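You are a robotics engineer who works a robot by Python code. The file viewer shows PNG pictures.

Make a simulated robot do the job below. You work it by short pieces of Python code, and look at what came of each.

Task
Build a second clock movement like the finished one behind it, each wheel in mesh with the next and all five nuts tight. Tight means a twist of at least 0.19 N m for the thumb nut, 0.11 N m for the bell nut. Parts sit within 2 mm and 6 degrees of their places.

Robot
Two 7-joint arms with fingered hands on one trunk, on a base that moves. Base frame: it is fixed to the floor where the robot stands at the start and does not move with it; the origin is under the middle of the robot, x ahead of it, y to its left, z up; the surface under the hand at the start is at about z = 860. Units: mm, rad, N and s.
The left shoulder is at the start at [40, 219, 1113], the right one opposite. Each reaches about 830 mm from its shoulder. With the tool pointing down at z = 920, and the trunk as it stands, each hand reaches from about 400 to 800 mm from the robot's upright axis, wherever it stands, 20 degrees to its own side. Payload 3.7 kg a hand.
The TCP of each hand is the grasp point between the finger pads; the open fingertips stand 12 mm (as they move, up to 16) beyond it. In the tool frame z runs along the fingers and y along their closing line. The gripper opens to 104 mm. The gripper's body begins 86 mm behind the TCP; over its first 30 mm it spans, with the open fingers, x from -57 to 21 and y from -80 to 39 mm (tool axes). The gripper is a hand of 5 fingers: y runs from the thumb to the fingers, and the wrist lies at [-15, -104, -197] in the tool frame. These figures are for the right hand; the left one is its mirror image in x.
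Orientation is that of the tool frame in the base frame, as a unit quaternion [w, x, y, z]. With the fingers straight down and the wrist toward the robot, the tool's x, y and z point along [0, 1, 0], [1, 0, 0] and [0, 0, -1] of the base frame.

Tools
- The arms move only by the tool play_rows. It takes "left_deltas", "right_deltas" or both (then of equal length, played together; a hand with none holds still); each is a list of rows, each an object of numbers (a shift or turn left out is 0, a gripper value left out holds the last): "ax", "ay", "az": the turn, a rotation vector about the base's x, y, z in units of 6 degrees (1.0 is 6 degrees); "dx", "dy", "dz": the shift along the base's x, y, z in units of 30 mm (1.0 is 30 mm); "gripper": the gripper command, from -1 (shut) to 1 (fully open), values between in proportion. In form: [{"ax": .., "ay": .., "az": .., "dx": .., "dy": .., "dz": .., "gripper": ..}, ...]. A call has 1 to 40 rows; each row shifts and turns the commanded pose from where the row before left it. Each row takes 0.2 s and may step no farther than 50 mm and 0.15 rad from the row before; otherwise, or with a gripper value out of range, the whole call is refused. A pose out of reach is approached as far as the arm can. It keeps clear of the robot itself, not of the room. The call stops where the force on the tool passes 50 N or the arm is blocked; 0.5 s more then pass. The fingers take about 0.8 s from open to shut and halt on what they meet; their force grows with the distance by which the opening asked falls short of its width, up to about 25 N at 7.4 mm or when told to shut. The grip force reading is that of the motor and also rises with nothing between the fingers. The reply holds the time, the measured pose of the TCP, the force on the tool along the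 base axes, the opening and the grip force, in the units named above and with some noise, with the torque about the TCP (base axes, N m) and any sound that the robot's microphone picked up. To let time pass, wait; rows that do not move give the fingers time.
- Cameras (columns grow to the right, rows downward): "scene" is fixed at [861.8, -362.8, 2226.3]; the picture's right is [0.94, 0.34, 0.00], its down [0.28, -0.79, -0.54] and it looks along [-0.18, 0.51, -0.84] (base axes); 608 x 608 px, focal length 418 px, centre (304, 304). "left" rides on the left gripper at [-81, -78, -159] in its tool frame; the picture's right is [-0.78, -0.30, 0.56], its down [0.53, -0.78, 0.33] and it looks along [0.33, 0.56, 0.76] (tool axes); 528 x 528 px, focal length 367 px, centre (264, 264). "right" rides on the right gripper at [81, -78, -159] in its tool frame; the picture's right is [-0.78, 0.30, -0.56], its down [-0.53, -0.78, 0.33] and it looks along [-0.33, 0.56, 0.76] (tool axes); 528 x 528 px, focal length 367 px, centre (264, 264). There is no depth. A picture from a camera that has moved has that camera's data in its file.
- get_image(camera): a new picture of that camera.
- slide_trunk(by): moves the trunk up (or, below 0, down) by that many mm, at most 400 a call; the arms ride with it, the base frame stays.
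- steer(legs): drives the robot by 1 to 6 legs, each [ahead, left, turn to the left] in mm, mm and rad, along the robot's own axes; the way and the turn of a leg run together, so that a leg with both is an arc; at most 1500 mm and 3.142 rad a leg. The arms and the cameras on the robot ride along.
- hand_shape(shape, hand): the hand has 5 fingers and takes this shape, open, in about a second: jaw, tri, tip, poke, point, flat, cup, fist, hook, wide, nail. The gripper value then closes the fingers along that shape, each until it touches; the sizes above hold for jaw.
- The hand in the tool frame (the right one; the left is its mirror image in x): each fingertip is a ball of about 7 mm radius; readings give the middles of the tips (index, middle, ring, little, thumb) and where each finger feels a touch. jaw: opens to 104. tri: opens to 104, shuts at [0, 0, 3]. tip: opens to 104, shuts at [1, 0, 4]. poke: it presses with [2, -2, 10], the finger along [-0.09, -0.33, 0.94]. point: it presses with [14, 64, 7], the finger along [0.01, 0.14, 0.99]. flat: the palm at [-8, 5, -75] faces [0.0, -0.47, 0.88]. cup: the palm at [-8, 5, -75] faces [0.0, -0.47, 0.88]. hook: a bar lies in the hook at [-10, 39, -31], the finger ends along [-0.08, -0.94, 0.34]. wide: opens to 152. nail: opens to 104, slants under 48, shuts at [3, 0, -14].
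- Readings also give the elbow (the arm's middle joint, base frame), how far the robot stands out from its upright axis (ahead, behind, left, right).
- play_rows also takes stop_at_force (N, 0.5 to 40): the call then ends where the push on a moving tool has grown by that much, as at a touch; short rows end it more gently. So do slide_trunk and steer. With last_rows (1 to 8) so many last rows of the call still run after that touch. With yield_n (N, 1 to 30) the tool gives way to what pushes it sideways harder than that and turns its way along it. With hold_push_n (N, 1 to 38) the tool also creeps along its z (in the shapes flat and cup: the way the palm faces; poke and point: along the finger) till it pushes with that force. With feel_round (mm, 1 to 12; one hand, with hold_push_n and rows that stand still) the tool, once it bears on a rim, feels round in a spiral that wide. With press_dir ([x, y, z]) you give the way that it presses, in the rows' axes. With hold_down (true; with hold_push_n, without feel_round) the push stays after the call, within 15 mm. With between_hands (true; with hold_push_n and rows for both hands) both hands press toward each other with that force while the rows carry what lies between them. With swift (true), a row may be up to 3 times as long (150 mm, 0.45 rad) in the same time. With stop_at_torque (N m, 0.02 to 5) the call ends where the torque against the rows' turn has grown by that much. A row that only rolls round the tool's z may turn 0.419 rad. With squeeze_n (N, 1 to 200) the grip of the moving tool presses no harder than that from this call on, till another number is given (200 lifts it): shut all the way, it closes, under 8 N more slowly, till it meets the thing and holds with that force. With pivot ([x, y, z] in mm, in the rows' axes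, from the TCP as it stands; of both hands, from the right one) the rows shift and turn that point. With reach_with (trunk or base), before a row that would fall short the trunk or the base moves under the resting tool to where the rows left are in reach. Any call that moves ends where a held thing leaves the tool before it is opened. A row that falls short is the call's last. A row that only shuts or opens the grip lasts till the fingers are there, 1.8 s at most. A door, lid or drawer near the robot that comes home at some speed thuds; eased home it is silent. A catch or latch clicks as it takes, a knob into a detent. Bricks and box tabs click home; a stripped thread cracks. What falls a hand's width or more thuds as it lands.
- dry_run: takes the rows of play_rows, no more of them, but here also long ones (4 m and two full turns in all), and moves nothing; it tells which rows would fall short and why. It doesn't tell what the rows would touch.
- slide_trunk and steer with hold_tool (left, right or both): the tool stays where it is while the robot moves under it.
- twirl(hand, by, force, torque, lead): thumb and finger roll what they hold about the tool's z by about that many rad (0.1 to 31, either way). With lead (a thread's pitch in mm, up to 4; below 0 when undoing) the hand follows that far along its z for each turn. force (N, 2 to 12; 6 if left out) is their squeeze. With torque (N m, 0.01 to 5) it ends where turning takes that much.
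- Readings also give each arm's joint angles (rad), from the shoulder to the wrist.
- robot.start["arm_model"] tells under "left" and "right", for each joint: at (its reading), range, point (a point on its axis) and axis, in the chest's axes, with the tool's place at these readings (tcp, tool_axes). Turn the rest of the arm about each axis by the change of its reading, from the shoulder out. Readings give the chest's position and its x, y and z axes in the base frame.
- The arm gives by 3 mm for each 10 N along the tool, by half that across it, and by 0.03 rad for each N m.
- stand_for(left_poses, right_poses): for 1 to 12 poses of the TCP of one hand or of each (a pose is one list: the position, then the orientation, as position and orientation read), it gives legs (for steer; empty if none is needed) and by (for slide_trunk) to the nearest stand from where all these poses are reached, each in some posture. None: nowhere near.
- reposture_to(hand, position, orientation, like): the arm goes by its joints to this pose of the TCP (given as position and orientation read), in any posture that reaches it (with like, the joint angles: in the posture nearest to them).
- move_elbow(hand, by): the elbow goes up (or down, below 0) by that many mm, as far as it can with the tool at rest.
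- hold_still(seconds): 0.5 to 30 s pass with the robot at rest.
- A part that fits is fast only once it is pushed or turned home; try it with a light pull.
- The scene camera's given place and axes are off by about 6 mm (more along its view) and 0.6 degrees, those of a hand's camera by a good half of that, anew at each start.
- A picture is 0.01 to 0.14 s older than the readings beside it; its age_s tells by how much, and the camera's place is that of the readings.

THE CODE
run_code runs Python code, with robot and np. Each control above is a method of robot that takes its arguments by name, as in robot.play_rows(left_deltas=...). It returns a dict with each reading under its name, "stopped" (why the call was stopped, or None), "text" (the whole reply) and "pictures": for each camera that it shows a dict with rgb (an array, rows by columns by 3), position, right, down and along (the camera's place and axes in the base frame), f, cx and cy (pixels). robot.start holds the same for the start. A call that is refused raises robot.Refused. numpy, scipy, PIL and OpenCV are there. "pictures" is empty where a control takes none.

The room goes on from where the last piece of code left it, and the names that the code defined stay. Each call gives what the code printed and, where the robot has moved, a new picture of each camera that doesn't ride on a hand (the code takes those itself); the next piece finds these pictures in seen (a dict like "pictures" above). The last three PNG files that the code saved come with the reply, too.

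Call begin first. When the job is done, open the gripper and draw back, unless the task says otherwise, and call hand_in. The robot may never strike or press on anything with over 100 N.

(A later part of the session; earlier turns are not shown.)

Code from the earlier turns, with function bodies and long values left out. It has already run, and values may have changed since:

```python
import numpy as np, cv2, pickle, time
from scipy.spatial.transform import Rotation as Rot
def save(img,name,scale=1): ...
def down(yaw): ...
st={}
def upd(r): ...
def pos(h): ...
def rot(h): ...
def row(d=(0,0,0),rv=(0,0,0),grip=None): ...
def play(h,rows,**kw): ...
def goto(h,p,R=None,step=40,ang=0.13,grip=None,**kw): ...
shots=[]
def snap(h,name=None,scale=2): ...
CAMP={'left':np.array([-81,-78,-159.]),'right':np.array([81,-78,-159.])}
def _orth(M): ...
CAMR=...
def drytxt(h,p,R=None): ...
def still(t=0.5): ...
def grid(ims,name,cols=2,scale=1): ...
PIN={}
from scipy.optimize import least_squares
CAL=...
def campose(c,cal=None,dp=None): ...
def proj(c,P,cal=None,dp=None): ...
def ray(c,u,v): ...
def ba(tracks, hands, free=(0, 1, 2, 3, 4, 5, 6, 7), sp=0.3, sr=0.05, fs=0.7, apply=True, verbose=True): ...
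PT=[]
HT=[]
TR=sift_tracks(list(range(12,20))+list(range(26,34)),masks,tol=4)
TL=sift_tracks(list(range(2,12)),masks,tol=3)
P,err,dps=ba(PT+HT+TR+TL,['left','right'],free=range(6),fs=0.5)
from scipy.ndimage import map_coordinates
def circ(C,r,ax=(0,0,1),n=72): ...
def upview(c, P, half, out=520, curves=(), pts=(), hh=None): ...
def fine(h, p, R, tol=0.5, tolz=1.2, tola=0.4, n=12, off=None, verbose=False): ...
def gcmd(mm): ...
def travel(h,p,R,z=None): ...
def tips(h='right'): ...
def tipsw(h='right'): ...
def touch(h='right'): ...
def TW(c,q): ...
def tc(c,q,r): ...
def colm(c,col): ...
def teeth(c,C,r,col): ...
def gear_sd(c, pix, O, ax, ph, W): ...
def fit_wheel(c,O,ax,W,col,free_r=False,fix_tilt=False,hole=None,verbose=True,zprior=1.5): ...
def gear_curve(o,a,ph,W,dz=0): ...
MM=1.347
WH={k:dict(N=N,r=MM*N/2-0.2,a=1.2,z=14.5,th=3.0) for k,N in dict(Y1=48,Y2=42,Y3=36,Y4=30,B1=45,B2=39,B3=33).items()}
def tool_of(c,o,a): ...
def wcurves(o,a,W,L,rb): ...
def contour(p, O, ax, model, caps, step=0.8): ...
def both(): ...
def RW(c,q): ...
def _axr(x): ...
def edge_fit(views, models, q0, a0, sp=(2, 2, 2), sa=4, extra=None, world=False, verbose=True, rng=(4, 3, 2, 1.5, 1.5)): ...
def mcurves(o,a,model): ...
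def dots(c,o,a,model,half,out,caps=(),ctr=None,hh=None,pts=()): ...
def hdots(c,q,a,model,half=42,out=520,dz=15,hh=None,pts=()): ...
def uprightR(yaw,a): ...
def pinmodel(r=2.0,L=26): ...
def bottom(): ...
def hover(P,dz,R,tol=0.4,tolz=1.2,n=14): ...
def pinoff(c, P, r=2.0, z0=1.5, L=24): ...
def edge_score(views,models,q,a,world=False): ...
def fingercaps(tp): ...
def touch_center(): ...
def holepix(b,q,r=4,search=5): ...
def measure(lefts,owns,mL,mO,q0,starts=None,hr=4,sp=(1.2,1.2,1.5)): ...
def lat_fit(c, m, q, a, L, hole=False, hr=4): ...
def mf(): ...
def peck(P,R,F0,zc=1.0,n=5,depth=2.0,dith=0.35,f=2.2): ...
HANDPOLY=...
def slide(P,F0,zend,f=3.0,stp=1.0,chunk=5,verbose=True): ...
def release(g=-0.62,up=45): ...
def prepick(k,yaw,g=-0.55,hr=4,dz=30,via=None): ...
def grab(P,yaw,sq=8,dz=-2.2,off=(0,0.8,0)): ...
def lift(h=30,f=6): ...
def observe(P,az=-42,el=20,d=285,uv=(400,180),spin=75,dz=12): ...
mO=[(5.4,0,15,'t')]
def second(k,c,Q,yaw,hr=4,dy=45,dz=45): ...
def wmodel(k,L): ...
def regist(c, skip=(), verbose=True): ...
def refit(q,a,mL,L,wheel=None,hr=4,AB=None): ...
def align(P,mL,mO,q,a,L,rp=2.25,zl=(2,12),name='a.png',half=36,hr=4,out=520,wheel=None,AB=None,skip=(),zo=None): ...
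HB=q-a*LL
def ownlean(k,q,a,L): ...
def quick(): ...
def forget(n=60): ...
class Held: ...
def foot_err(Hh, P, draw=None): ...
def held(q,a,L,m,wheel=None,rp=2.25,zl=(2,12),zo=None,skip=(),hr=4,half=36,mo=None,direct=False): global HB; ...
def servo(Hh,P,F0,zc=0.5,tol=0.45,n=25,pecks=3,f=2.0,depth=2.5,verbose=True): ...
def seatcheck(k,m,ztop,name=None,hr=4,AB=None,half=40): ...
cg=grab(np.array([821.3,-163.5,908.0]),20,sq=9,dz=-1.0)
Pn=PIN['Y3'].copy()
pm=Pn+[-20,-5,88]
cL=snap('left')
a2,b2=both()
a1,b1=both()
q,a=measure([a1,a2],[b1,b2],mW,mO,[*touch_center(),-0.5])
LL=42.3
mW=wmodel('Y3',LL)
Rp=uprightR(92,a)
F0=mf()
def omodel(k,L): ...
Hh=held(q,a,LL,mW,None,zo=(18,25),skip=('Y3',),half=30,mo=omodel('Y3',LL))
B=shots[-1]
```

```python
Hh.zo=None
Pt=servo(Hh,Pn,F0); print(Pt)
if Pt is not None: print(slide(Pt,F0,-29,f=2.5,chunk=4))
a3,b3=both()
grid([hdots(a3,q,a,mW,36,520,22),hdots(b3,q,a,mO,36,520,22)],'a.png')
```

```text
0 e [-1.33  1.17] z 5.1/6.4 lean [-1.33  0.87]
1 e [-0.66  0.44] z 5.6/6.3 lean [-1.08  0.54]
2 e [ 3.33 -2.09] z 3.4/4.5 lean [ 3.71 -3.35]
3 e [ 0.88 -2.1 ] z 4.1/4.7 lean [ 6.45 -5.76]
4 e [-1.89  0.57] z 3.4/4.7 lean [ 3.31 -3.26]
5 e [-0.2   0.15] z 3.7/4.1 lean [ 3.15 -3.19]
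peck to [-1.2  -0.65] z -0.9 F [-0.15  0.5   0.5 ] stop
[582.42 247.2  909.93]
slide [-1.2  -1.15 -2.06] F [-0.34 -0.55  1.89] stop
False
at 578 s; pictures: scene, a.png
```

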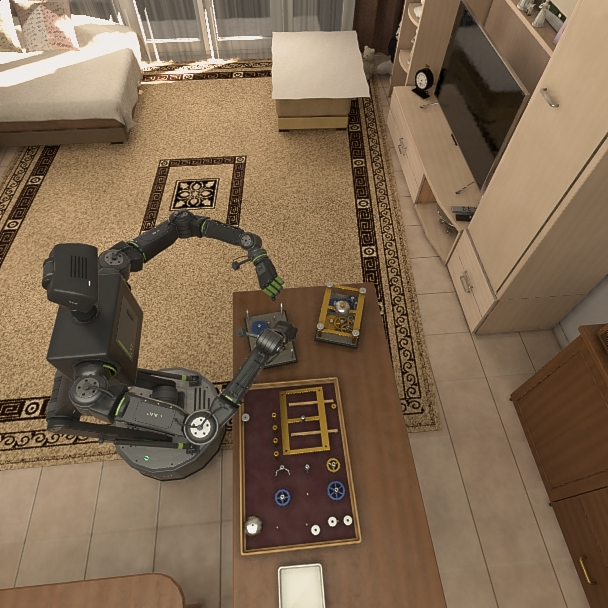

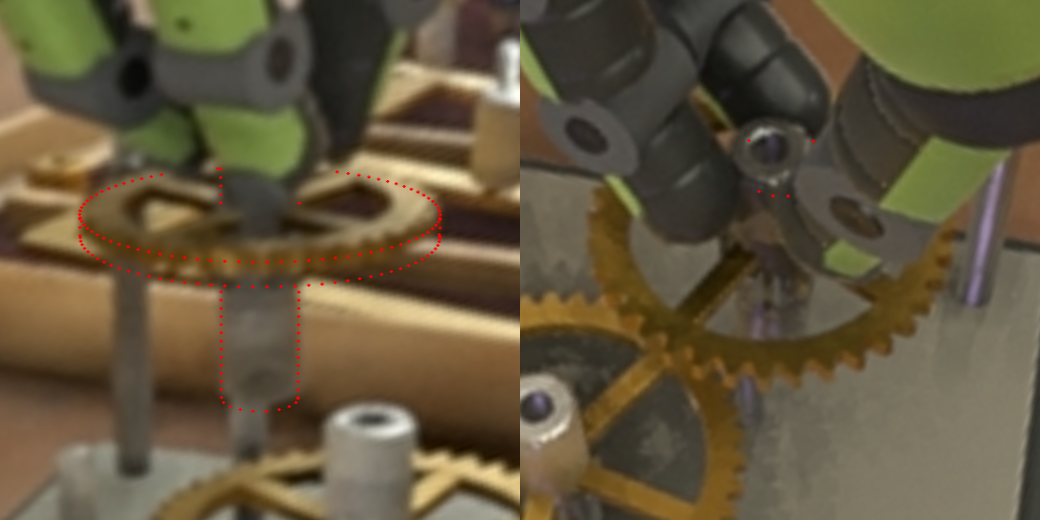

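```python
lib23=r'''
def servo(Hh,P,F0,zc=0.0,tol=0.45,n=25,pecks=4,f=2.0,depth=3.5,verbose=True,adapt=True):
    global HB
    np_=0; dzf=0
    for i in range(n):
        e,rhs,zf,lean=foot_err(Hh,P); z=bottom()[2]-P[2]; dzf=0.6*dzf+0.4*np.clip(zf-z,-2,2) if i else np.clip(zf-z,-1.5,1.5); z+=dzf
        if verbose: print(i,'e',e,'z %.1f'%z,'lean',lean)
        if np.linalg.norm(e)>7: print('too far'); return None
        if np.linalg.norm(e)<tol and z<zc+3.2:
            b0=bottom()+[*e,0]
            r=upd(robot.play_rows(right_deltas=[row([0,0,-0.6])]*int(np.ceil((z-zc+depth)/0.6))+[row()]*2,stop_at_force=f)); still(); F=mf()-F0; z=bottom()[2]-P[2]+dzf
            print('peck to',(bottom()-b0)[:2],'z %.1f'%z,'F',F,'stop' if r['stopped'] else '')
            if z>zc-2.6 and F[2]<1.2:
                ee=(b0-bottom())[:2]*0.4
                r=upd(robot.play_rows(right_deltas=[row([*ee,0])]+[row([0,0,-0.6])]*int(np.ceil((z-zc+depth)/0.6))+[row()]*2,stop_at_force=f)); still(); F=mf()-F0; z=bottom()[2]-P[2]+dzf
                print('  more',(bottom()-b0)[:2],'z %.1f'%z,'F',F,'stop' if r['stopped'] else '')
            if z<zc-2.6 and F[2]<1.3: return np.array([b0[0],b0[1],P[2]])
            np_+=1; play('right',[row([0,0,max(0.5,zc+2.3-z)]),row(),row(),row()])
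            if np_>=pecks: return None
        else:
            g=0.9 if np.linalg.norm(e)>2 else 0.6
            play('right',[row([*(g*e),np.clip(0.6*(zc+2.0-z),-3,3)]),row(),row(),row()],stop_at_force=3)
    return None
'''
open('/workdir/lib23.py','w').write(lib23); exec(lib23)
play('right',[row([0,0,3]),row([0,0,3]),row(),row(),row()]); still(); print(mf(),touch())
A,B=both(); Hh.q,Hh.a=edge_fit([A,B],[mW,Hh.mo],q,a,sp=(1,1,1),sa=3,extra=lambda q_,a_:(proj(B,RW(B,q_))-holepix(B,q,search=3))/0.5); HB=Hh.q-Hh.a*LL
Rp=uprightR(92,Hh.a); hover(Pn,4,Rp,tol=1.5,n=1)
Pt=servo(Hh,Pn,F0); print(Pt)
print(foot_err(Hh,Pn,'a.png'))
```

```text
[-0.46  0.51 -0.41] {'right_touch': [[4.2, 3.3, 3.4], [-4.9, 3.0, 4.0], None, None, [-1.3, -4.6, 3.2]]}
top [-1.53 -0.49  1.56] lean deg [-4.91 -0.07]
0 e [ 1.94 -2.56] z 4.5 lean [ 3.62 -3.76]
1 e [ 0.16 -0.41] z 3.4 lean [ 3.93 -4.13]
2 e [-3.03  1.41] z 2.1 lean [-2.73  1.71]
3 e [ 4.02 -1.91] z 2.0 lean [ 3.85 -3.95]
4 e [-4.05  3.25] z 1.5 lean [-3.07  1.78]
5 e [-2.41  1.37] z 0.7 lean [-3.07  0.21]
6 e [ 1.79 -0.51] z 4.5 lean [-3.55  1.55]
7 e [ 4.47 -4.5 ] z 2.3 lean [ 4.13 -5.26]
8 e [-0.26 -1.77] z 2.6 lean [ 2.08 -3.92]
9 e [ 0.13 -0.82] z 2.9 lean [ 3.55 -5.4 ]
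10 e [-1.68  0.89] z 2.3 lean [ 1.06 -2.98]
11 e [-2.6   2.91] z 0.9 lean [-0.26 -1.36]
12 e [-0.17  0.84] z 2.9 lean [-0.9 -0.1]
13 e [ 2.66 -1.72] z 1.5 lean [ 2.69 -3.66]
14 e [-2.01  1.91] z 0.9 lean [-1.58  0.28]
15 e [ 2.38 -1.92] z 1.5 lean [ 1.55 -2.69]
16 e [0.44 0.83] z 1.5 lean [ 2.66 -3.21]
17 e [-2.7   2.58] z 2.2 lean [-0.53 -0.42]
18 e [ 2.05 -1.87] z 2.6 lean [ 2.59 -3.03]
19 e [-0.35  2.53] z 1.4 lean [2.27 0.41]
20 e [-0.47  0.22] z 2.2 lean [0.58 2.  ]
21 e [-5.68  0.92] z 2.1 lean [-3.95  1.52]
22 e [ 6.27 -4.38] z 0.7 lean [ 3.93 -2.45]
too far
None
(array([ 7.57, -3.82]), array([-1.96,  7.95]), np.float64(1.1756952926218673), array([ 4.49, -2.91]))
at 604 s; pictures: scene, a.png
```

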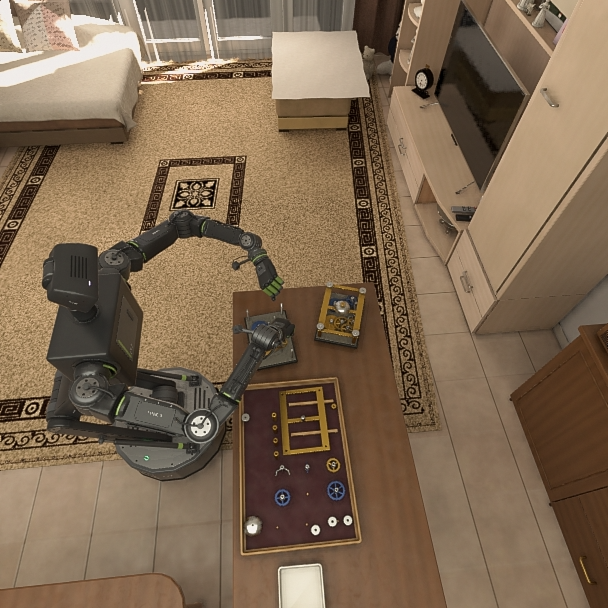

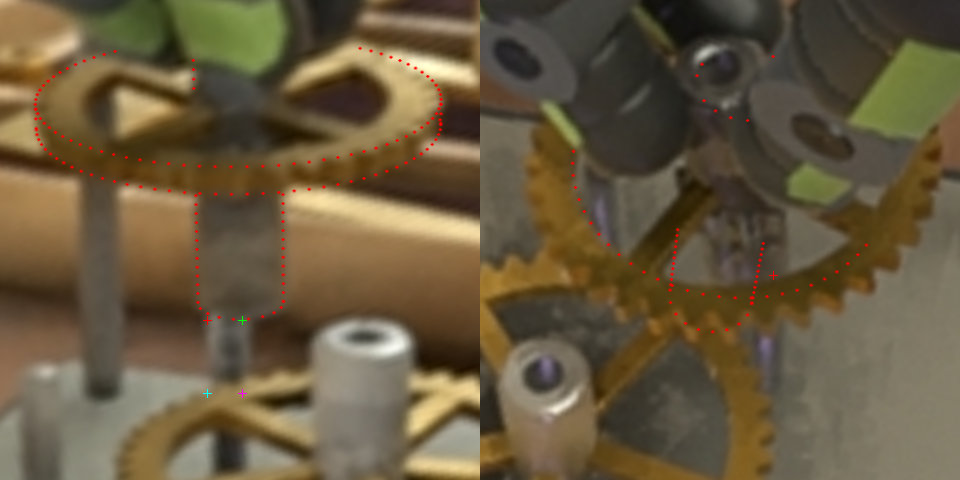

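```python
nlast=len(shots)
play('right',[row([0,0,3]),row(),row(),row()])
lib24=r'''
SPK=dict(Y2=5,Y3=4,Y4=3,B2=6,B3=4)
if 'MOUNT' not in globals(): MOUNT={}
def colm(c,col):
    im=np.asarray(c['rgb'],np.float32); r,g,b=im[...,0],im[...,1],im[...,2]; s=r+g+b+30
    if col=='Y': return (g-b)/s-0.4*(r-g)/s-1.5*np.clip((g-r)/s+0.03,0,1)*3
    return (b-r)/s
def capmask(c,D,caps,grow=1.0):
    p=campose(c)[0]; m=np.zeros(len(D),bool)
    for a,b,r in caps:
        for t in np.linspace(0,1,9):
            v=RW(c,a+(b-a)*t)-p; m|=np.linalg.norm(v-(D@v)[:,None]*D,axis=1)<r+grow
    return m
def wheel_sd(c,D,o,ax,ph,ps,k,dr):
    # signed distance to the wheel's brass or blue, for pixel rays; pose in the tool frame
    W=WH[k]; p=c['rR'].T@(campose(c)[0]-c['rp']); e3=ax; e1=np.cross([0,1,0],e3);e1/=np.linalg.norm(e1);e2=np.cross(e3,e1); out=None; R=MM*W['N']/2
    for z in (15,16.3,17.6):
        Cc=o-e3*z; t=((Cc-p)@e3)/(D@e3); Q=p+D*t[:,None]-Cc; x=Q@e1;y=Q@e2; rr=np.hypot(x,y); th=np.arctan2(y,x)
        s=(rr-(R-0.85+1.35*np.clip(1.25*np.cos(W['N']*th-ph),-1,1)))*0.7
        if k in SPK:
            n=SPK[k]; sp=np.abs(rr*np.sin(((th-ps+np.pi/n)%(2*np.pi/n))-np.pi/n))-1.6
            s=np.maximum(s,np.minimum(R-5.5-rr,sp))
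        out=s if out is None else np.minimum(out,s)
        if z==15: r0=rr
    return out-dr,r0
def track_wheel(c,k,q,a,hole=None,state=None):
    M=colm(c,k[0]); vv,uu=np.mgrid[:528,:528]; u0,v0=proj(c,RW(c,q-a*15)); R=MM*WH[k]['N']/2
    box=np.hypot(uu-u0,vv-v0)<(R+5)*1.85; occ=np.zeros((528,528),np.uint8); cv2.fillPoly(occ,[np.array(HANDPOLY)],1); box&=occ==0
    uu=uu[box];vv=vv[box]; Dw=ray(c,uu+.5,vv+.5); m=M[box]; keep=~capmask(c,Dw,fingercaps(c['rt'])); p=campose(c)[0]
    for kk,zt in MOUNT.items():
        if kk[0]==k[0] and kk in WH:
            for z in (zt-15,zt-19): keep&=np.linalg.norm((p+Dw*((z-p[2])/Dw[:,2:])-PIN[kk])[:,:2],axis=1)>MM*WH[kk]['N']/2+2.5
    D=Dw@c['rR']; _,r0=wheel_sd(c,D,q,a,0,0,k,0); keep&=(r0>10)&(r0<R+4.5); D=D[keep];m=m[keep];r0=r0[keep]
    lo=np.median(m[r0>R+2]); hi=np.percentile(m[(r0>R-5.5)&(r0<R-1)],60); y=np.clip((m-lo)/(hi-lo),0,1)
    def un(x): return q+x[:3],_axr(x[3:5]).apply(a)
    def f(x,soft):
        o,ax=un(x); s,_=wheel_sd(c,D,o,ax,x[5],x[6],k,x[7]); e=1/(1+np.exp(np.clip(s/soft*2,-30,30)))-y
        pr=[x[0]/1.5,x[1]/1.5,x[2]/0.4,x[3]/4,x[4]/4,x[7]/0.3]
        if hole is not None: pr+=list((proj(c,RW(c,o))-hole)/0.25)
        return np.concatenate([e,pr])
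    x=np.zeros(8)
    if k in SPK: x[6]=min(np.linspace(0,2*np.pi/SPK[k],24,endpoint=False),key=lambda t:(f(np.r_[x[:6],t,0],1.2)**2).sum())
    x=least_squares(f,x,args=(1.5,),max_nfev=8).x
    x[5]=min(np.arange(0,6.28,0.5),key=lambda t:(f(np.r_[x[:5],t,x[6:]],0.6)**2).sum())
    r=least_squares(f,x,args=(0.5,),loss='soft_l1',f_scale=0.5,max_nfev=15); x=r.x; o,ax=un(x)
    return o,ax,x,np.sqrt(np.mean(r.fun**2))
def wheel_draw(c,k,o,ax,x,L,half=32,out=480,pts=()):
    e1=np.cross([0,1,0],ax);e1/=np.linalg.norm(e1);e2=np.cross(ax,e1); W=WH[k]; R=MM*W['N']/2; th=np.linspace(0,2*np.pi,W['N']*12+1)
    f=lambda r,th:RW(c,o-ax*15+np.asarray(r)[...,None]*(np.cos(th)[:,None]*e1+np.sin(th)[:,None]*e2))
    aw=c['rR']@ax
    return upview(c,RW(c,o-ax*L*.6),half,out,[f(R-0.85+1.35*np.clip(1.25*np.cos(W['N']*th-x[5]),-1,1),th),f(np.full(len(th),R-5.5),th),circ(RW(c,o),2.7,aw),circ(RW(c,o-ax*L),5.4,aw)],pts)
'''
open('/workdir/lib24.py','w').write(lib24); exec(lib24)
MOUNT.update(Y1=912.3,B1=912.3,Y2=918.8)
Bs=[c for c in shots[nlast-50:nlast] if c['hand']=='right' and 'rt' in c]; ims=[]
t0=time.time()
for c in Bs[::3]:
    h=holepix(c,q,search=3.5); o,ax,x,rms=track_wheel(c,'Y3',q,a,h); o2,ax2,x2,rms2=track_wheel(c,'Y3',q,a,None)
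    rt=np.array([-.7,-.71,0]); print(c['id'],h,o,np.degrees(ax[:2]),'foot lat %.2f | no hole %.2f'%((o-ax*LL)@rt,(o2-ax2*LL)@rt),'rms %.3f'%rms,x[5:]); ims.append(wheel_draw(c,'Y3',o,ax,x,LL))
print(time.time()-t0); grid([ims[0],ims[4],ims[-1]],'a.png',3)
```

```text
169 [267.37 327.75] [-1.32 -0.39  1.25] [-1.69  1.51] foot lat 1.12 | no hole 1.29 rms 0.140 [ 0.02  0.11 -0.09]
175 [268.03 329.06] [-0.36  2.22  1.26] [-3.12 -0.14] foot lat -3.01 | no hole -2.93 rms 0.144 [-0.11  1.68 -0.  ]
181 [268.16 328.93] [-2.13  3.82  1.15] [-4.38  0.33] foot lat -3.31 | no hole -2.83 rms 0.148 [0.31 1.69 0.27]
187 [267.7 328.8] [-2.35  1.17  1.12] [-3.47 -0.95] foot lat -1.47 | no hole -0.95 rms 0.147 [ 6.05  0.1  -0.04]
193 [267.76 327.86] [-0.68  3.08  1.14] [-4.04  0.52] foot lat -3.53 | no hole -3.40 rms 0.140 [0.16 1.68 0.03]
199 [267.64 327.04] [0.5  2.86 1.26] [-2.57  0.87] foot lat -3.26 | no hole -3.42 rms 0.147 [0.39 1.68 0.02]
205 [267.76 327.3 ] [-1.11  3.15  1.11] [-4.16  1.1 ] foot lat -3.04 | no hole -3.17 rms 0.142 [0.29 1.69 0.04]
211 [267.05 327.52] [-0.73  2.12  1.25] [-5.15  1.82] foot lat -2.71 | no hole -2.59 rms 0.154 [ 0.02  0.12 -0.04]
217 [266.7 327.4] [-1.03  3.31  1.12] [-4.51  2.42] foot lat -2.70 | no hole -2.61 rms 0.144 [0.18 1.69 0.04]
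3.5256407260894775
at 605 s; pictures: scene, a.png
```

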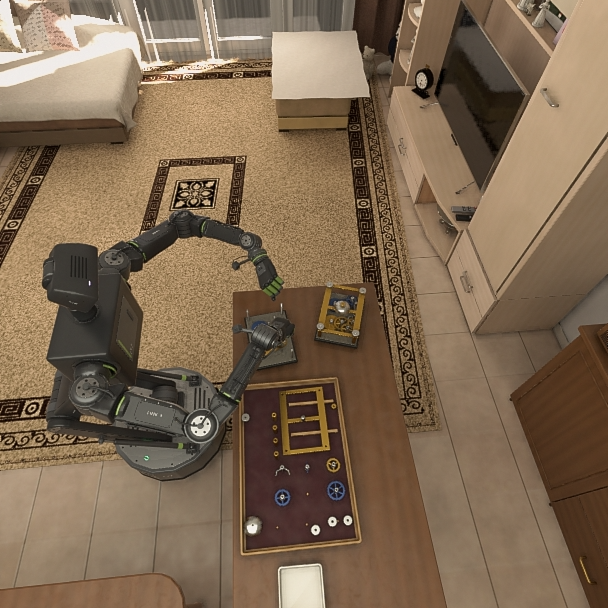

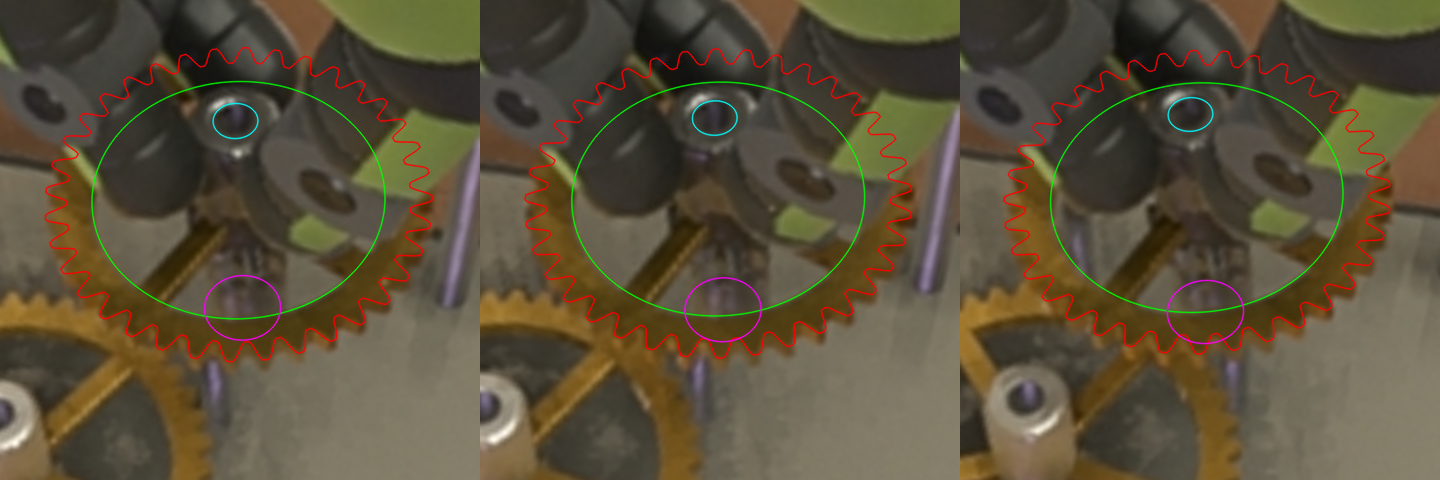

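```python
for c in Bs[::2]+[shots[i] for i in (12,13,14,15,16,17,26,27)]:
    Rc=_orth(np.array([c['right'],c['down'],c['along']]).T)
    print(c['id'],c['tR'].T@(np.array(c['position'])-c['tp']),np.degrees(Rot.from_matrix(c['tR'].T@Rc@CAMR['right'].T).as_rotvec()),c['age_s'])
```

```text
169 [  80.84  -79.71 -158.85] [ 0.12 -0.06 -0.01] 0.074
173 [  82.54  -78.07 -160.11] [-0.04 -0.01 -0.05] 0.092
177 [  80.19  -77.66 -159.19] [-0.1   0.02 -0.03] 0.095
181 [  81.08  -76.42 -159.98] [-0.1   0.   -0.06] 0.099
185 [  80.31  -77.85 -159.1 ] [-0.15 -0.03 -0.07] 0.069
189 [  79.69  -77.37 -158.04] [-0.03 -0.03  0.07] 0.069
193 [  82.01  -77.59 -160.16] [-0.11  0.07 -0.01] 0.073
197 [  81.65  -77.4  -159.63] [-0.05  0.04 -0.04] 0.076
201 [  81.12  -78.02 -159.07] [-0.   -0.01 -0.09] 0.08
205 [  81.83  -78.1  -160.14] [-0.18 -0.02 -0.03] 0.1
209 [  81.72  -77.9  -160.13] [-0.12  0.03 -0.03] 0.071
213 [  82.09  -77.08 -159.07] [-0.08  0.02  0.01] 0.091
217 [  81.36  -77.21 -160.5 ] [-0.07  0.01  0.03] 0.069
12 [  81.8   -78.05 -158.59] [ 0.06 -0.12  0.16] 0.095
13 [  80.67  -76.6  -159.69] [ 0.09 -0.11 -0.01] 0.098
14 [  81.72  -78.66 -158.1 ] [ 0.11  0.05 -0.16] 0.102
15 [  79.2   -77.69 -159.78] [ 0.02 -0.01 -0.02] 0.072
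16 [  80.69  -78.29 -159.89] [-0.05 -0.11  0.09] 0.075
17 [  82.43  -78.08 -158.55] [ 0.03 -0.05 -0.  ] 0.079
26 [  83.68  -78.17 -160.39] [ 0.02 -0.15  0.04] 0.071
27 [  82.43  -78.26 -158.68] [0.03 0.04 0.1 ] 0.093
at 605 s; pictures: none, as the robot has not moved
```

```python
X=[];Y=[]
for s,dp in dps.items():
    c=shots[s]
    if s<6: continue
    df=c['tp']+c['tR']@CAMP[c['hand']]-np.array(c['position']); Rc=_orth(np.array([c['right'],c['down'],c['along']]).T)
    dr=np.degrees(Rot.from_matrix(c['tR']@CAMR[c['hand']]@Rc.T).as_rotvec())
    X.append(np.r_[df,dr]);Y.append(dp)
    if s in(6,7,12,13,14,15,18,26,30): print(s,df,dp[:3],'|',dr,dp[3:])
X=np.array(X);Y=np.array(Y)
print('rms diff',X.std(0),'rms dp',Y.std(0)); print('slope',(X*Y).sum(0)/(X*X).sum(0)); print([np.corrcoef(X[:,i],Y[:,i])[0,1].round(2) for i in range(6)])
```

```text
6 [0.21 1.14 0.76] [-0.06  0.72  0.33] | [-0.1  -0.07  0.03] [0.   0.04 0.05]
7 [ 0.18 -1.57  0.09] [ 0.02 -0.5  -0.05] | [-0.25  0.07 -0.12] [-0.07 -0.08 -0.02]
12 [-0.05 -0.8   0.41] [0.45 0.26 0.45] | [ 0.07 -0.06  0.18] [-0.01 -0.08  0.06]
13 [-1.41 -0.29 -0.7 ] [-0.71 -0.3  -0.34] | [ 0.14 -0.04 -0.01] [-0.    0.03 -0.03]
14 [0.9  0.37 0.9 ] [0.51 0.28 0.35] | [ 0.08 -0.08 -0.16] [ 0.01 -0.03 -0.01]
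15 [-1.72  0.63 -0.77] [-0.74 -0.39 -0.31] | [ 0.02 -0.01 -0.02] [-0.01  0.04 -0.02]
18 [ 2.02 -1.08 -0.  ] [0.95 0.16 0.39] | [ 0.17 -0.03  0.04] [ 0.09 -0.01 -0.1 ]
26 [ 2.03 -1.78 -1.37] [ 0.22  0.42 -0.22] | [0.12 0.09 0.04] [0.04 0.07 0.01]
30 [ 0.32 -0.69  1.63] [-0.21  0.29  0.72] | [ 0.04  0.06 -0.1 ] [ 0.02 -0.06 -0.02]
rms diff [0.99 1.05 0.83 0.1  0.09 0.09] rms dp [0.43 0.37 0.37 0.04 0.05 0.04]
slope [0.3  0.09 0.32 0.16 0.1  0.18]
[np.float64(0.75), np.float64(0.35), np.float64(0.77), np.float64(0.43), np.float64(0.22), np.float64(0.42)]
at 605 s; pictures: none, as the robot has not moved
```

```python
for s in dps: shots[s].pop('dp',None)
CAL0={k:v.copy() for k,v in CAL.items()}
ALLT=PT+HT+TR+TL
P_,err_,dps2=ba(ALLT,['left','right'],free=range(6),fs=0.4,sp=1.0,sr=0.12,apply=False)
X=[];Y=[]
for s,dp in dps2.items():
    c=shots[s]
    if s<6: continue
    df=c['tp']+c['tR']@CAMP[c['hand']]-np.array(c['position']); Rc=_orth(np.array([c['right'],c['down'],c['along']]).T)
    dr=np.degrees(Rot.from_matrix(c['tR']@CAMR[c['hand']]@Rc.T).as_rotvec())
    X.append(np.r_[df,dr]);Y.append(dp); print(s,df,dp[:3],'|',dr,dp[3:])
X=np.array(X);Y=np.array(Y)
print('rms diff',X.std(0),'rms dp',Y.std(0),'rms rest',(Y-X).std(0)); print('slope',(X*Y).sum(0)/(X*X).sum(0))
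```

```text
left [2.417, 3.291, 1.737, -0.333, 0.254, -0.013, 0.0, 0.0, 0.0, 0.0, 0.0] sd [0.638, 0.645, 0.832, 0.071, 0.071, 0.07]
right [-2.516, 1.468, -0.554, -0.041, -0.266, -0.13, 0.0, 0.0, 0.0, 0.0, 0.0] sd [0.671, 0.576, 0.845, 0.066, 0.066, 0.06]
median err 0.14502798293332433 n 2057 dp rms [0.561, 0.466, 0.604, 0.054, 0.045, 0.054]
6 [0.21 1.14 0.76] [-0.01  0.64  0.55] | [-0.1  -0.07  0.03] [-0.01  0.06  0.06]
7 [ 0.18 -1.57  0.09] [-0.16 -0.69  0.07] | [-0.25  0.07 -0.12] [-0.09 -0.08  0.  ]
8 [ 0.54 -1.42 -0.47] [ 0.14 -0.55 -0.01] | [-0.15  0.13 -0.01] [-0.03  0.03 -0.05]
9 [ 0.54 -1.43 -1.5 ] [-0.11 -0.13 -0.86] | [ 0.02  0.2  -0.02] [-0.11 -0.01 -0.  ]
10 [-1.51 -2.39 -1.4 ] [-0.52  0.14  0.51] | [0.12 0.09 0.14] [0.09 0.04 0.04]
11 [ 0.24  0.66 -0.53] [-0.53  0.49 -0.48] | [-0.04  0.18  0.01] [ 0.03 -0.03 -0.01]
12 [-0.05 -0.8   0.41] [ 0.59 -0.02  0.94] | [ 0.07 -0.06  0.18] [-0.02 -0.06  0.07]
13 [-1.41 -0.29 -0.7 ] [-0.87 -0.9  -0.45] | [ 0.14 -0.04 -0.01] [ 0.05 -0.   -0.02]
14 [0.9  0.37 0.9 ] [0.62 0.17 0.66] | [ 0.08 -0.08 -0.16] [ 0.01  0.01 -0.03]
15 [-1.72  0.63 -0.77] [-0.94 -0.19 -0.39] | [ 0.02 -0.01 -0.02] [-0.02  0.01 -0.04]
16 [ 0.13  0.4  -0.89] [-0.52 -0.3  -1.23] | [0.08 0.09 0.09] [-0.   -0.01  0.1 ]
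17 [-0.17 -1.42  0.45] [-0.63 -0.52 -0.25] | [ 0.04 -0.04 -0.  ] [-0.05  0.04  0.01]
18 [ 2.02 -1.08 -0.  ] [1.09 0.69 0.17] | [ 0.17 -0.03  0.04] [ 0.06 -0.   -0.13]
19 [0.29 0.36 0.57] [0.48 0.86 0.44] | [ 0.07 -0.01  0.08] [ 0.02 -0.06  0.  ]
26 [ 2.03 -1.78 -1.37] [ 0.24  0.5  -0.27] | [0.12 0.09 0.04] [0.02 0.06 0.01]
27 [1.44 0.14 0.32] [0.53 0.3  0.2 ] | [ 0.02 -0.05  0.1 ] [ 0.03 -0.05 -0.01]
28 [ 0.81 -0.95  0.19] [ 0.32 -0.27  0.64] | [-0.04  0.1   0.15] [-0.02 -0.04  0.05]
29 [ 0.11 -0.63 -0.79] [-0.18  0.07 -0.75] | [ 0.01  0.11 -0.03] [-0.11  0.09 -0.03]
30 [ 0.32 -0.69  1.63] [-0.27  0.5   0.95] | [ 0.04  0.06 -0.1 ] [-0.02 -0.05 -0.03]
31 [ 0.93 -0.38 -0.13] [ 0.49 -0.48  0.2 ] | [-0.08  0.21 -0.01] [-0.06  0.04  0.01]
32 [ 1.06 -2.99 -1.48] [-0.32 -0.61 -0.75] | [ 0.19 -0.03 -0.13] [ 0.03 -0.02 -0.02]
33 [-1.1   0.42 -0.02] [-0.45 -0.19  0.16] | [-0.06  0.12  0.01] [0.02 0.01 0.05]
rms diff [0.99 1.05 0.83 0.1  0.09 0.09] rms dp [0.53 0.49 0.59 0.05 0.04 0.05] rms rest [0.69 1.   0.56 0.09 0.09 0.08]
slope [0.36 0.12 0.49 0.24 0.07 0.25]
at 605 s; pictures: none, as the robot has not moved
```

```python
lib25=r'''
def toolpose(b):
    Rc=_orth(np.array([b['right'],b['down'],b['along']]).T); R=Rc@CAMR['right'].T
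    return np.array(b['position'],float)-R@CAMP['right'],R
def quick():
    a=snap('left'); b=snap('right'); p,R=toolpose(b)
    b['rp'],b['rR']=p,R; a['rp']=(p+pos('right'))/2; a['rR']=R
    for c in(a,b): c['rt']=st['right_fingertips']
    return a,b
def both(): still(); return quick()
def foot_err(Hh,P,draw=None):
    A,B=quick(); q,a,L=Hh.q,Hh.a,Hh.L; rows=[];rhs=[];ims=[];lean=[]
    dp,rt=pinoff(A,P,Hh.rp,*Hh.zl); db,ln,q2,a2=lat_fit(A,Hh.m,q,a,L); b0=RW(A,q-a*L)
    rows.append(rt[:2]);rhs.append(dp-db+(P-b0)@rt);lean.append(ln); zf=RW(A,q2-a2*L)[2]-P[2]
    if draw: ims.append(hdots(A,q2,a2,Hh.m,Hh.half,480,L*.8,pts=[P+rt*(dp+s*Hh.rp)-[0,0,z] for z in Hh.zl for s in(-1,1)]))
    dp2,rt=pinoff(B,P,Hh.rp,*(Hh.zo or (2,12))); dp=regist(B,Hh.skip,False)@rt
    if Hh.zo and (abs(dp2-dp)<1 or Hh.direct): dp=dp2 if Hh.direct else (dp+dp2)/2
    h=holepix(B,q,r=Hh.hr,search=3); h=h if np.linalg.norm(h-proj(B,RW(B,q)))<4.5 else None
    if Hh.wheel:
        q2,a2,x,rms=track_wheel(B,Hh.wheel,q,a,h)
        if draw: ims.append(wheel_draw(B,Hh.wheel,q2,a2,x,L,Hh.half,480,[P+rt*dp]))
    else:
        ex=(lambda q_,a_:(proj(B,RW(B,q_))-h)/0.35) if h is not None else None
        R_=[edge_fit([B],[Hh.mo],q,a+d,sp=(1,1,.5),sa=2.5,extra=ex,verbose=False,rng=(3,2,1.5,1.5)) for d in ([0,0,0],[.025,.025,0],[-.025,-.025,0],[.05,.05,0],[-.05,-.05,0])]
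        q2,a2=max(R_,key=lambda r:edge_score([B],[Hh.mo],*r))
        if draw: ims.append(hdots(B,q2,a2,Hh.mo,Hh.half,480,L*.7,pts=[P+rt*dp]))
    o,ax=RW(B,q2),B['rR']@a2; Hh.last=(q2,a2)
    rows.append(rt[:2]);rhs.append(dp+(P-(o-ax*L))@rt);lean.append(np.degrees(ax@rt))
    M=np.array(rows); Mi=np.linalg.solve(M.T@M+0.03*np.eye(2),M.T); e=Mi@np.array(rhs)
    if draw: grid(ims,draw)
    return e,np.array(rhs),zf,Mi@np.array(lean)
'''
open('/workdir/lib25.py','w').write(lib25); exec(lib25)
for s in dps: shots[s]['dp']=dps[s]
for c in Bs[::3]:
    c['rp'],c['rR']=toolpose(c)
    h=holepix(c,q,search=3.5); o,ax,x,rms=track_wheel(c,'Y3',q,a,h)
    print(c['id'],h,o,np.degrees(ax[:2]),'foot lat %.2f'%((o-ax*LL)@rt),'rms %.3f'%rms)
Hh=held(np.array([-1.2,1.6,1.2]),ax/np.linalg.norm(ax),LL,mW,'Y3',skip=('Y3',),half=30)
print(foot_err(Hh,Pn,'a.png'),Hh.last)
```

```text
169 [267.37 327.77] [-1.11  1.69  1.2 ] [-1.91  1.2 ] foot lat -0.79 rms 0.149
175 [268.03 329.08] [-1.7   1.22  1.18] [-3.34 -0.24] foot lat -1.52 rms 0.146
181 [268.15 328.87] [-1.72  1.37  1.18] [-2.63 -0.58] foot lat -1.43 rms 0.147
187 [267.71 328.89] [-1.5   1.26  1.2 ] [-2.02 -1.99] foot lat -1.94 rms 0.146
193 [267.79 327.87] [-1.34  1.75  1.17] [-2.66 -0.47] foot lat -1.92 rms 0.145
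199 [267.65 327.02] [-1.11  2.14  1.21] [-2.35  0.58] foot lat -1.65 rms 0.145
205 [267.72 327.28] [-1.23  2.09  1.24] [-2.7   0.62] foot lat -1.69 rms 0.146
211 [267.05 327.51] [-0.97  1.82  1.26] [-4.67  1.43] foot lat -2.28 rms 0.154
217 [266.69 327.39] [-0.68  1.72  1.27] [-3.28  2.01] foot lat -1.39 rms 0.145
(array([ 4.71, -1.5 ]), array([-1.91,  4.25]), np.float64(4.5254923509533), array([-1.63,  2.58])) (array([-0.71,  1.8 ,  1.34]), array([-0.07,  0.05, -1.  ]))
at 605 s; pictures: a.png
```

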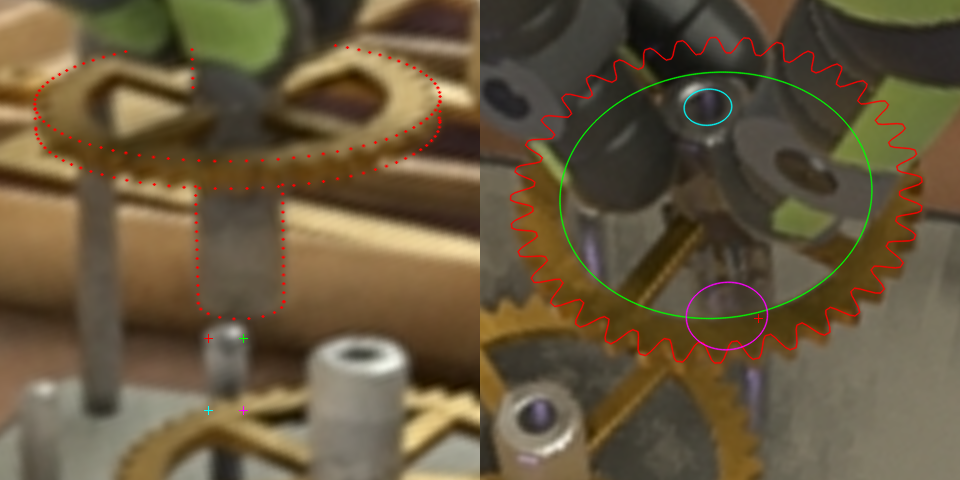

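```python
B=shots[-1]; im=np.asarray(B['rgb'],np.float32); r_,g_,b_=im[...,0],im[...,1],im[...,2]; s_=r_+g_+b_
def fake(M,lo,hi):
    c=dict(B); c['rgb']=np.repeat((np.clip((M-lo)/(hi-lo),0,1)*255)[...,None],3,-1); return upview(c,RW(B,[0,0,25]),32,500)
grid([upview(B,RW(B,[0,0,25]),32,500),fake(colm(B,'Y'),0,0.2),fake(-b_/(s_+1),-0.3,-0.1)],'a.png',3)
```

```text
at 605 s; pictures: a.png
```

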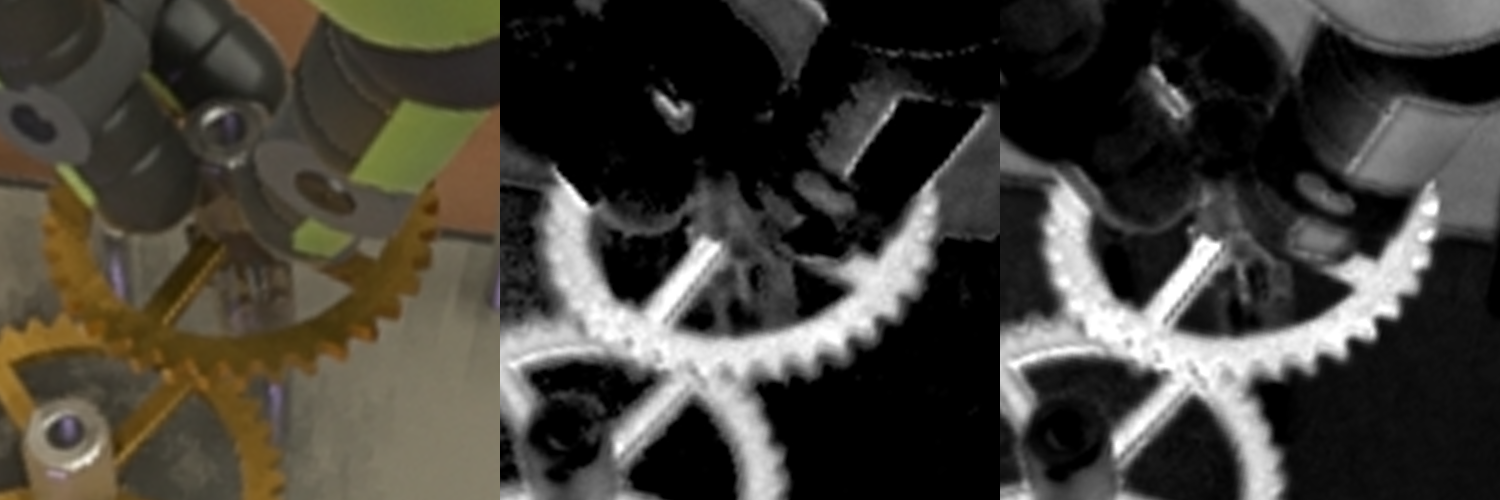

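```python
lib26=r'''
def colm(c,col):
    im=np.asarray(c['rgb'],np.float32); r,g,b=im[...,0],im[...,1],im[...,2]; s=r+g+b+1
    if col=='Y': return -b/s
    return (b-r)/(s+10)
def ringpix(c,O,ax,r=2.55,search=2.0,w=0.55):
    # centre (pixels) of a dark bore in a brighter face, found by its edge
    if '_g' not in c: c['_g']=np.log(np.asarray(c['rgb'],np.float32)[...,:2].mean(-1)+20)
    uv=proj(c,O); pi=proj(c,circ(O,r-w,ax,32)[:-1])-uv; po=proj(c,circ(O,r+w,ax,32)[:-1])-uv
    S=search*367/np.linalg.norm(O-campose(c)[0]); g=np.arange(-S,S+.01,0.15); G=np.stack(np.meshgrid(g,g),-1).reshape(-1,2)
    f=lambda p:map_coordinates(c['_g'],[(uv[1]-.5+G[:,1:]+p[:,1]),(uv[0]-.5+G[:,:1]+p[:,0])],order=1,mode='nearest')
    sc=np.tanh((f(po)-f(pi))/0.35).mean(1); wt=np.exp((sc-sc.max())/0.02)
    return uv+(G*wt[:,None]).sum(0)/wt.sum()
def holepix(b,q,r=4,search=5): return ringpix(b,RW(b,q),-b['rR'][:,2],r=r*0.64,search=search*0.55)
'''
open('/workdir/lib26.py','w').write(lib26); exec(lib26)
for c in Bs[::4]+[B]:
    h=holepix(c,Hh.q,search=3.5); o,ax,x,rms=track_wheel(c,'Y3',Hh.q,Hh.a,h); o2,ax2,x2,rms2=track_wheel(c,'Y3',Hh.q,Hh.a,None)
    print(c['id'],h,o,np.degrees(ax[:2]),'foot lat %.2f %.2f'%((o-ax*LL)@np.array([-.7,-.71,0]),(o2-ax2*LL)@np.array([-.7,-.71,0])),'rms %.3f'%rms,x[5:])
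save(wheel_draw(B,'Y3',o,ax,x,LL,30,800),'a.png')
```

```text
169 [267.72 327.37] [-1.05  1.84  1.03] [-2.85  3.02] foot lat -0.47 -0.36 rms 0.106 [-0.08  0.1  -0.24]
177 [268.3  328.51] [-2.44  2.19  0.93] [-4.35  2.03] foot lat -1.03 -1.11 rms 0.105 [ 5.95  0.09 -0.25]
185 [268.35 328.24] [-2.39  2.39  0.91] [-3.68  1.44] foot lat -1.18 -1.20 rms 0.098 [ 0.23  0.11 -0.26]
193 [268.   327.34] [-1.25  1.96  1.04] [-3.53  1.61] foot lat -1.50 -1.69 rms 0.101 [-0.13  0.1  -0.24]
201 [268.07 326.79] [-1.    2.4   1.03] [-3.28  1.9 ] foot lat -1.70 -1.76 rms 0.105 [ 0.15  0.11 -0.26]
209 [267.43 327.25] [-0.73  2.94  1.08] [-6.36  3.12] foot lat -3.23 -2.81 rms 0.112 [ 0.19  0.11 -0.22]
217 [266.9  327.09] [-0.67  1.85  1.2 ] [-3.92  3.28] foot lat -1.15 -0.87 rms 0.094 [-0.1   0.1  -0.25]
219 [266.88 327.14] [-0.69  1.85  1.22] [-4.13  3.4 ] foot lat -1.19 -1.09 rms 0.109 [-0.21  0.1  -0.24]
at 605 s; pictures: a.png
```

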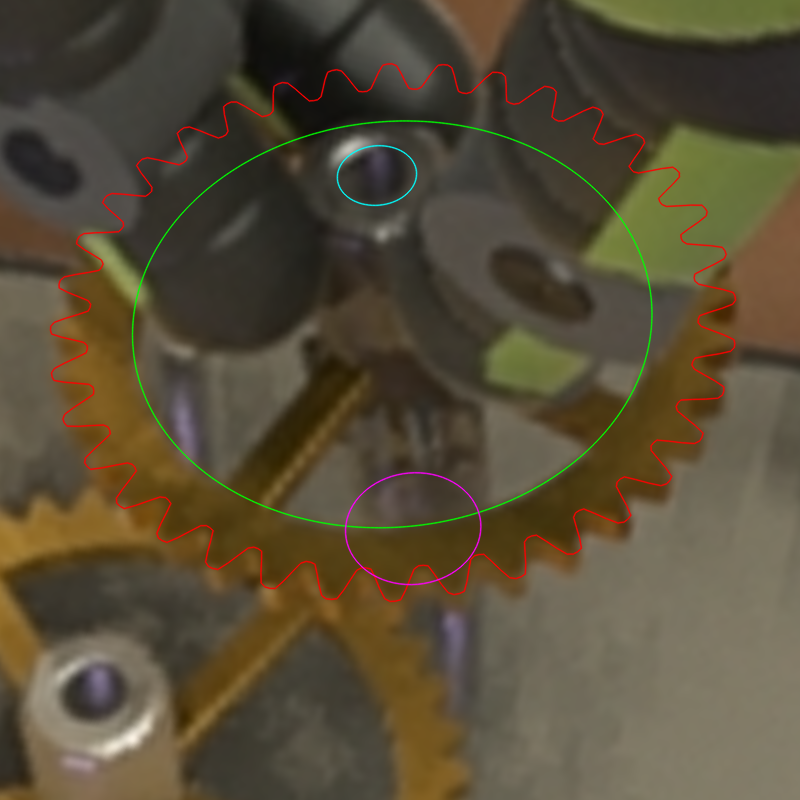

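```python
lib27=r'''
def wheel_sd(c,D,o,ax,ph,ps,k,dr,di=0):
    W=WH[k]; p=c['rR'].T@(campose(c)[0]-c['rp']); e3=ax; e1=np.cross([0,1,0],e3);e1/=np.linalg.norm(e1);e2=np.cross(e3,e1); out=None; R=MM*W['N']/2
    for z in (15,16.3,17.6):
        Cc=o-e3*z; t=((Cc-p)@e3)/(D@e3); Q=p+D*t[:,None]-Cc; x=Q@e1;y=Q@e2; rr=np.hypot(x,y); th=np.arctan2(y,x)
        s=(rr-(R+dr+1.2*np.clip(1.25*np.cos(W['N']*th-ph),-1,1)))*0.7
        if k in SPK:
            n=SPK[k]; sp=np.abs(rr*np.sin(((th-ps+np.pi/n)%(2*np.pi/n))-np.pi/n))-1.45
            s=np.maximum(s,np.minimum(R+di-rr,sp))
        out=s if out is None else np.minimum(out,s)
        if z==15: r0=rr
    return out,r0
def track_wheel(c,k,q,a,hole=None,cal=False):
    W=WH[k]; dr0,di0=W.get('dr',-1.1),W.get('di',-5.5)
    M=colm(c,k[0]); vv,uu=np.mgrid[:528,:528]; u0,v0=proj(c,RW(c,q-a*15)); R=MM*W['N']/2
    box=np.hypot(uu-u0,vv-v0)<(R+5)*1.85; occ=np.zeros((528,528),np.uint8); cv2.fillPoly(occ,[np.array(HANDPOLY)],1); box&=occ==0
    uu=uu[box];vv=vv[box]; Dw=ray(c,uu+.5,vv+.5); m=M[box]; keep=~capmask(c,Dw,fingercaps(c['rt'])); p=campose(c)[0]
    for kk,zt in MOUNT.items():
        if kk[0]==k[0] and kk in WH:
            for z in (zt-15,zt-19): keep&=np.linalg.norm((p+Dw*((z-p[2])/Dw[:,2:])-PIN[kk])[:,:2],axis=1)>MM*WH[kk]['N']/2+2.5
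    D=Dw@c['rR']; _,r0=wheel_sd(c,D,q,a,0,0,k,0); keep&=(r0>10)&(r0<R+4.5); D=D[keep];m=m[keep];r0=r0[keep]
    lo=np.median(m[r0>R+2]); hi=np.percentile(m[(r0>R-5.5)&(r0<R-1)],60); y=np.clip((m-lo)/(hi-lo),0,1); sr=0.8 if cal else 0.06
    def un(x): return q+x[:3],_axr(x[3:5]).apply(a)
    def f(x,soft):
        o,ax=un(x); s,_=wheel_sd(c,D,o,ax,x[5],x[6],k,dr0+x[7]+x[9],di0+x[8]-x[9]); e=1/(1+np.exp(np.clip(s/soft*2,-30,30)))-y
        pr=[x[0]/1.5,x[1]/1.5,x[2]/0.3,x[3]/4,x[4]/4,x[7]/sr,x[8]/sr,x[9]/(0.01 if cal else 0.3)]
        if hole is not None: pr+=list((proj(c,RW(c,o))-hole)/0.25)
        return np.concatenate([e,pr])
    x=np.zeros(10)
    if k in SPK: x[6]=min(np.linspace(0,2*np.pi/SPK[k],24,endpoint=False),key=lambda t:(f(np.r_[x[:6],t,x[7:]],1.2)**2).sum())
    x=least_squares(f,x,args=(1.2,),max_nfev=8).x
    x[5]=min(np.arange(0,6.28,0.5),key=lambda t:(f(np.r_[x[:5],t,x[6:]],0.6)**2).sum())
    r=least_squares(f,x,args=(0.5,),loss='soft_l1',f_scale=0.5,max_nfev=20); x=r.x; o,ax=un(x)
    if cal: W['dr']=dr0+x[7]; W['di']=di0+x[8]; print('radii',W['dr'],W['di'])
    return o,ax,x,np.sqrt(np.mean(r.fun**2))
def wheel_draw(c,k,o,ax,x,L,half=32,out=480,pts=()):
    e1=np.cross([0,1,0],ax);e1/=np.linalg.norm(e1);e2=np.cross(ax,e1); W=WH[k]; R=MM*W['N']/2; th=np.linspace(0,2*np.pi,W['N']*12+1)
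    f=lambda r,th:RW(c,o-ax*15+np.asarray(r)[...,None]*(np.cos(th)[:,None]*e1+np.sin(th)[:,None]*e2))
    aw=c['rR']@ax
    return upview(c,RW(c,o-ax*L*.6),half,out,[f(R+W.get('dr',-1.1)+1.2*np.clip(1.25*np.cos(W['N']*th-x[5]),-1,1),th),f(np.full(len(th),R+W.get('di',-5.5)),th),circ(RW(c,o),2.7,aw),circ(RW(c,o-ax*L),5.4,aw)],pts)
def ownprep(c):
    c['rp'],c['rR']=toolpose(c); c.setdefault('rt',c['tips']); return c
'''
open('/workdir/lib27.py','w').write(lib27); exec(lib27)
ims=[]
for c,q0 in ((ownprep(cg),[0.5,0.5,1.2]),(ownprep(b2),[-1,1.8,1.2])):
    q0=np.array(q0); o,ax,x,rms=track_wheel(c,'Y3',q0,np.array([0,0,-1.]),holepix(c,q0,search=5),cal=True); print(o,np.degrees(ax[:2]),rms); ims.append(wheel_draw(c,'Y3',o,ax,x,LL,30,520))
o,ax,x,rms=track_wheel(B,'Y3',Hh.q,Hh.a,holepix(B,Hh.q,search=3.5)); print(o,np.degrees(ax[:2]),(o-ax*LL)@np.array([-.7,-.71,0]),x[7:]); ims.append(wheel_draw(B,'Y3',o,ax,x,LL,30,520))
grid(ims,'a.png',3)
```

```text
radii -0.8486223635025438 -5.770962815810437
[-1.66  2.22  1.16] [-1.94  0.72] 0.15702051552627985
radii -1.1387404739010565 -4.746128001849527
[-0.99  1.85  1.21] [-1.36  1.75] 0.13342620672232006
[-0.82  2.01  1.26] [-3.29  3.34] -0.801402958934027 [-0.   -0.01  0.21]
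at 605 s; pictures: a.png
```

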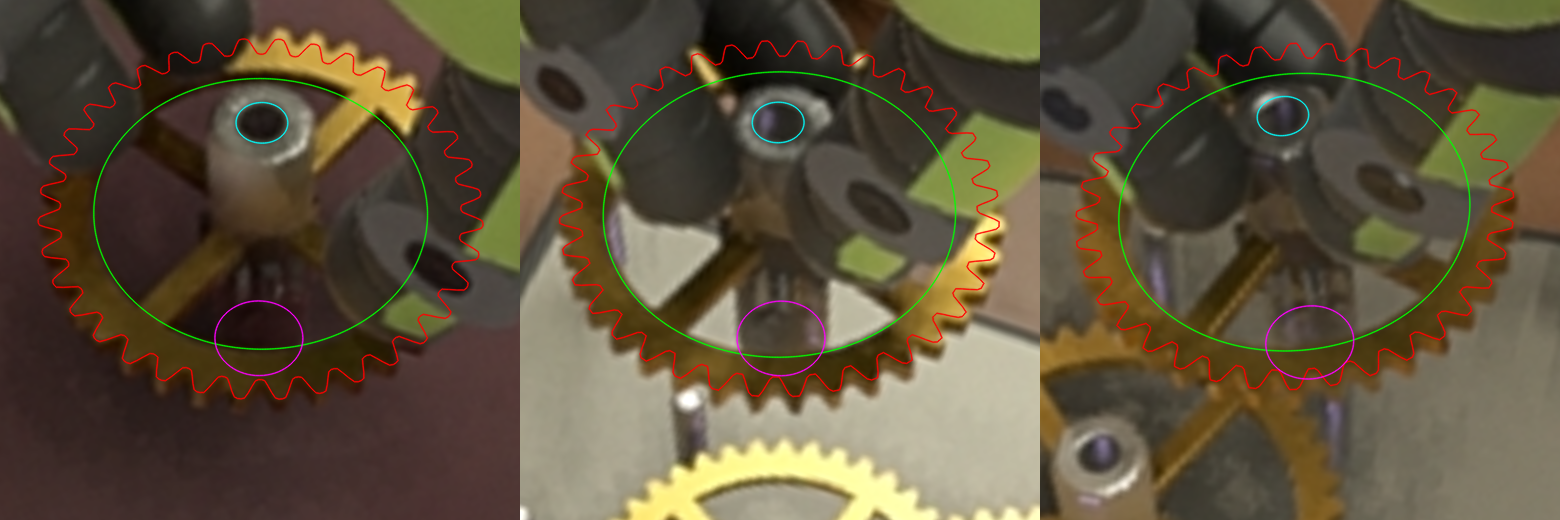

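```python
for w in WH.values(): w['dr']=-1.0; w['di']=-5.1
Hh=held(o,ax,LL,mW,'Y3',skip=('Y3',),half=30); Rp=uprightR(92,ax)
play('right',[row([3,-1,0.5],Rot.from_matrix(Rp@rot('right').T).as_rotvec()),row(),row(),row()],pivot=(rot('right')@HB).tolist())
Pt=servo(Hh,Pn,F0); print(Pt)
print(foot_err(Hh,Pn,'a.png'))
```

```text
0 e [1.74 0.32] z 5.2 lean [-0.21 -0.67]
1 e [0.46 0.1 ] z 3.1 lean [ 0.14 -0.65]
2 e [-0.32  0.04] z 2.3 lean [ 0.06 -0.48]
peck to [ 0.52 -1.04] z -1.0 F [-0.52 -0.15  1.79] stop
3 e [-0.62 -1.36] z 3.0 lean [-0.27 -2.76]
4 e [-0.45 -1.32] z 2.2 lean [-0.64 -2.77]
5 e [-0.55  0.51] z 0.7 lean [-0.96 -1.74]
6 e [-0.38  0.76] z 2.4 lean [-1.05 -0.65]
7 e [-0.53  0.95] z 2.5 lean [-1.04 -0.39]
8 e [0.98 0.27] z 2.4 lean [ 0.91 -0.98]
9 e [0.58 0.11] z 2.2 lean [ 1.05 -0.94]
10 e [0.55 0.13] z 2.3 lean [ 0.87 -0.92]
11 e [-0.19 -0.04] z 1.7 lean [ 0.28 -0.89]
peck to [0.09 1.04] z -0.3 F [-0.71  0.24  0.13] stop
  more [-0.94 -0.54] z -3.2 F [-0.2   0.39  0.28] 
[579.54 249.2  909.93]
(array([ 1.04, -0.75]), array([-0.09,  1.31]), np.float64(-5.003896598152096), array([-0.21, -1.79]))
at 625 s; pictures: scene, a.png
```

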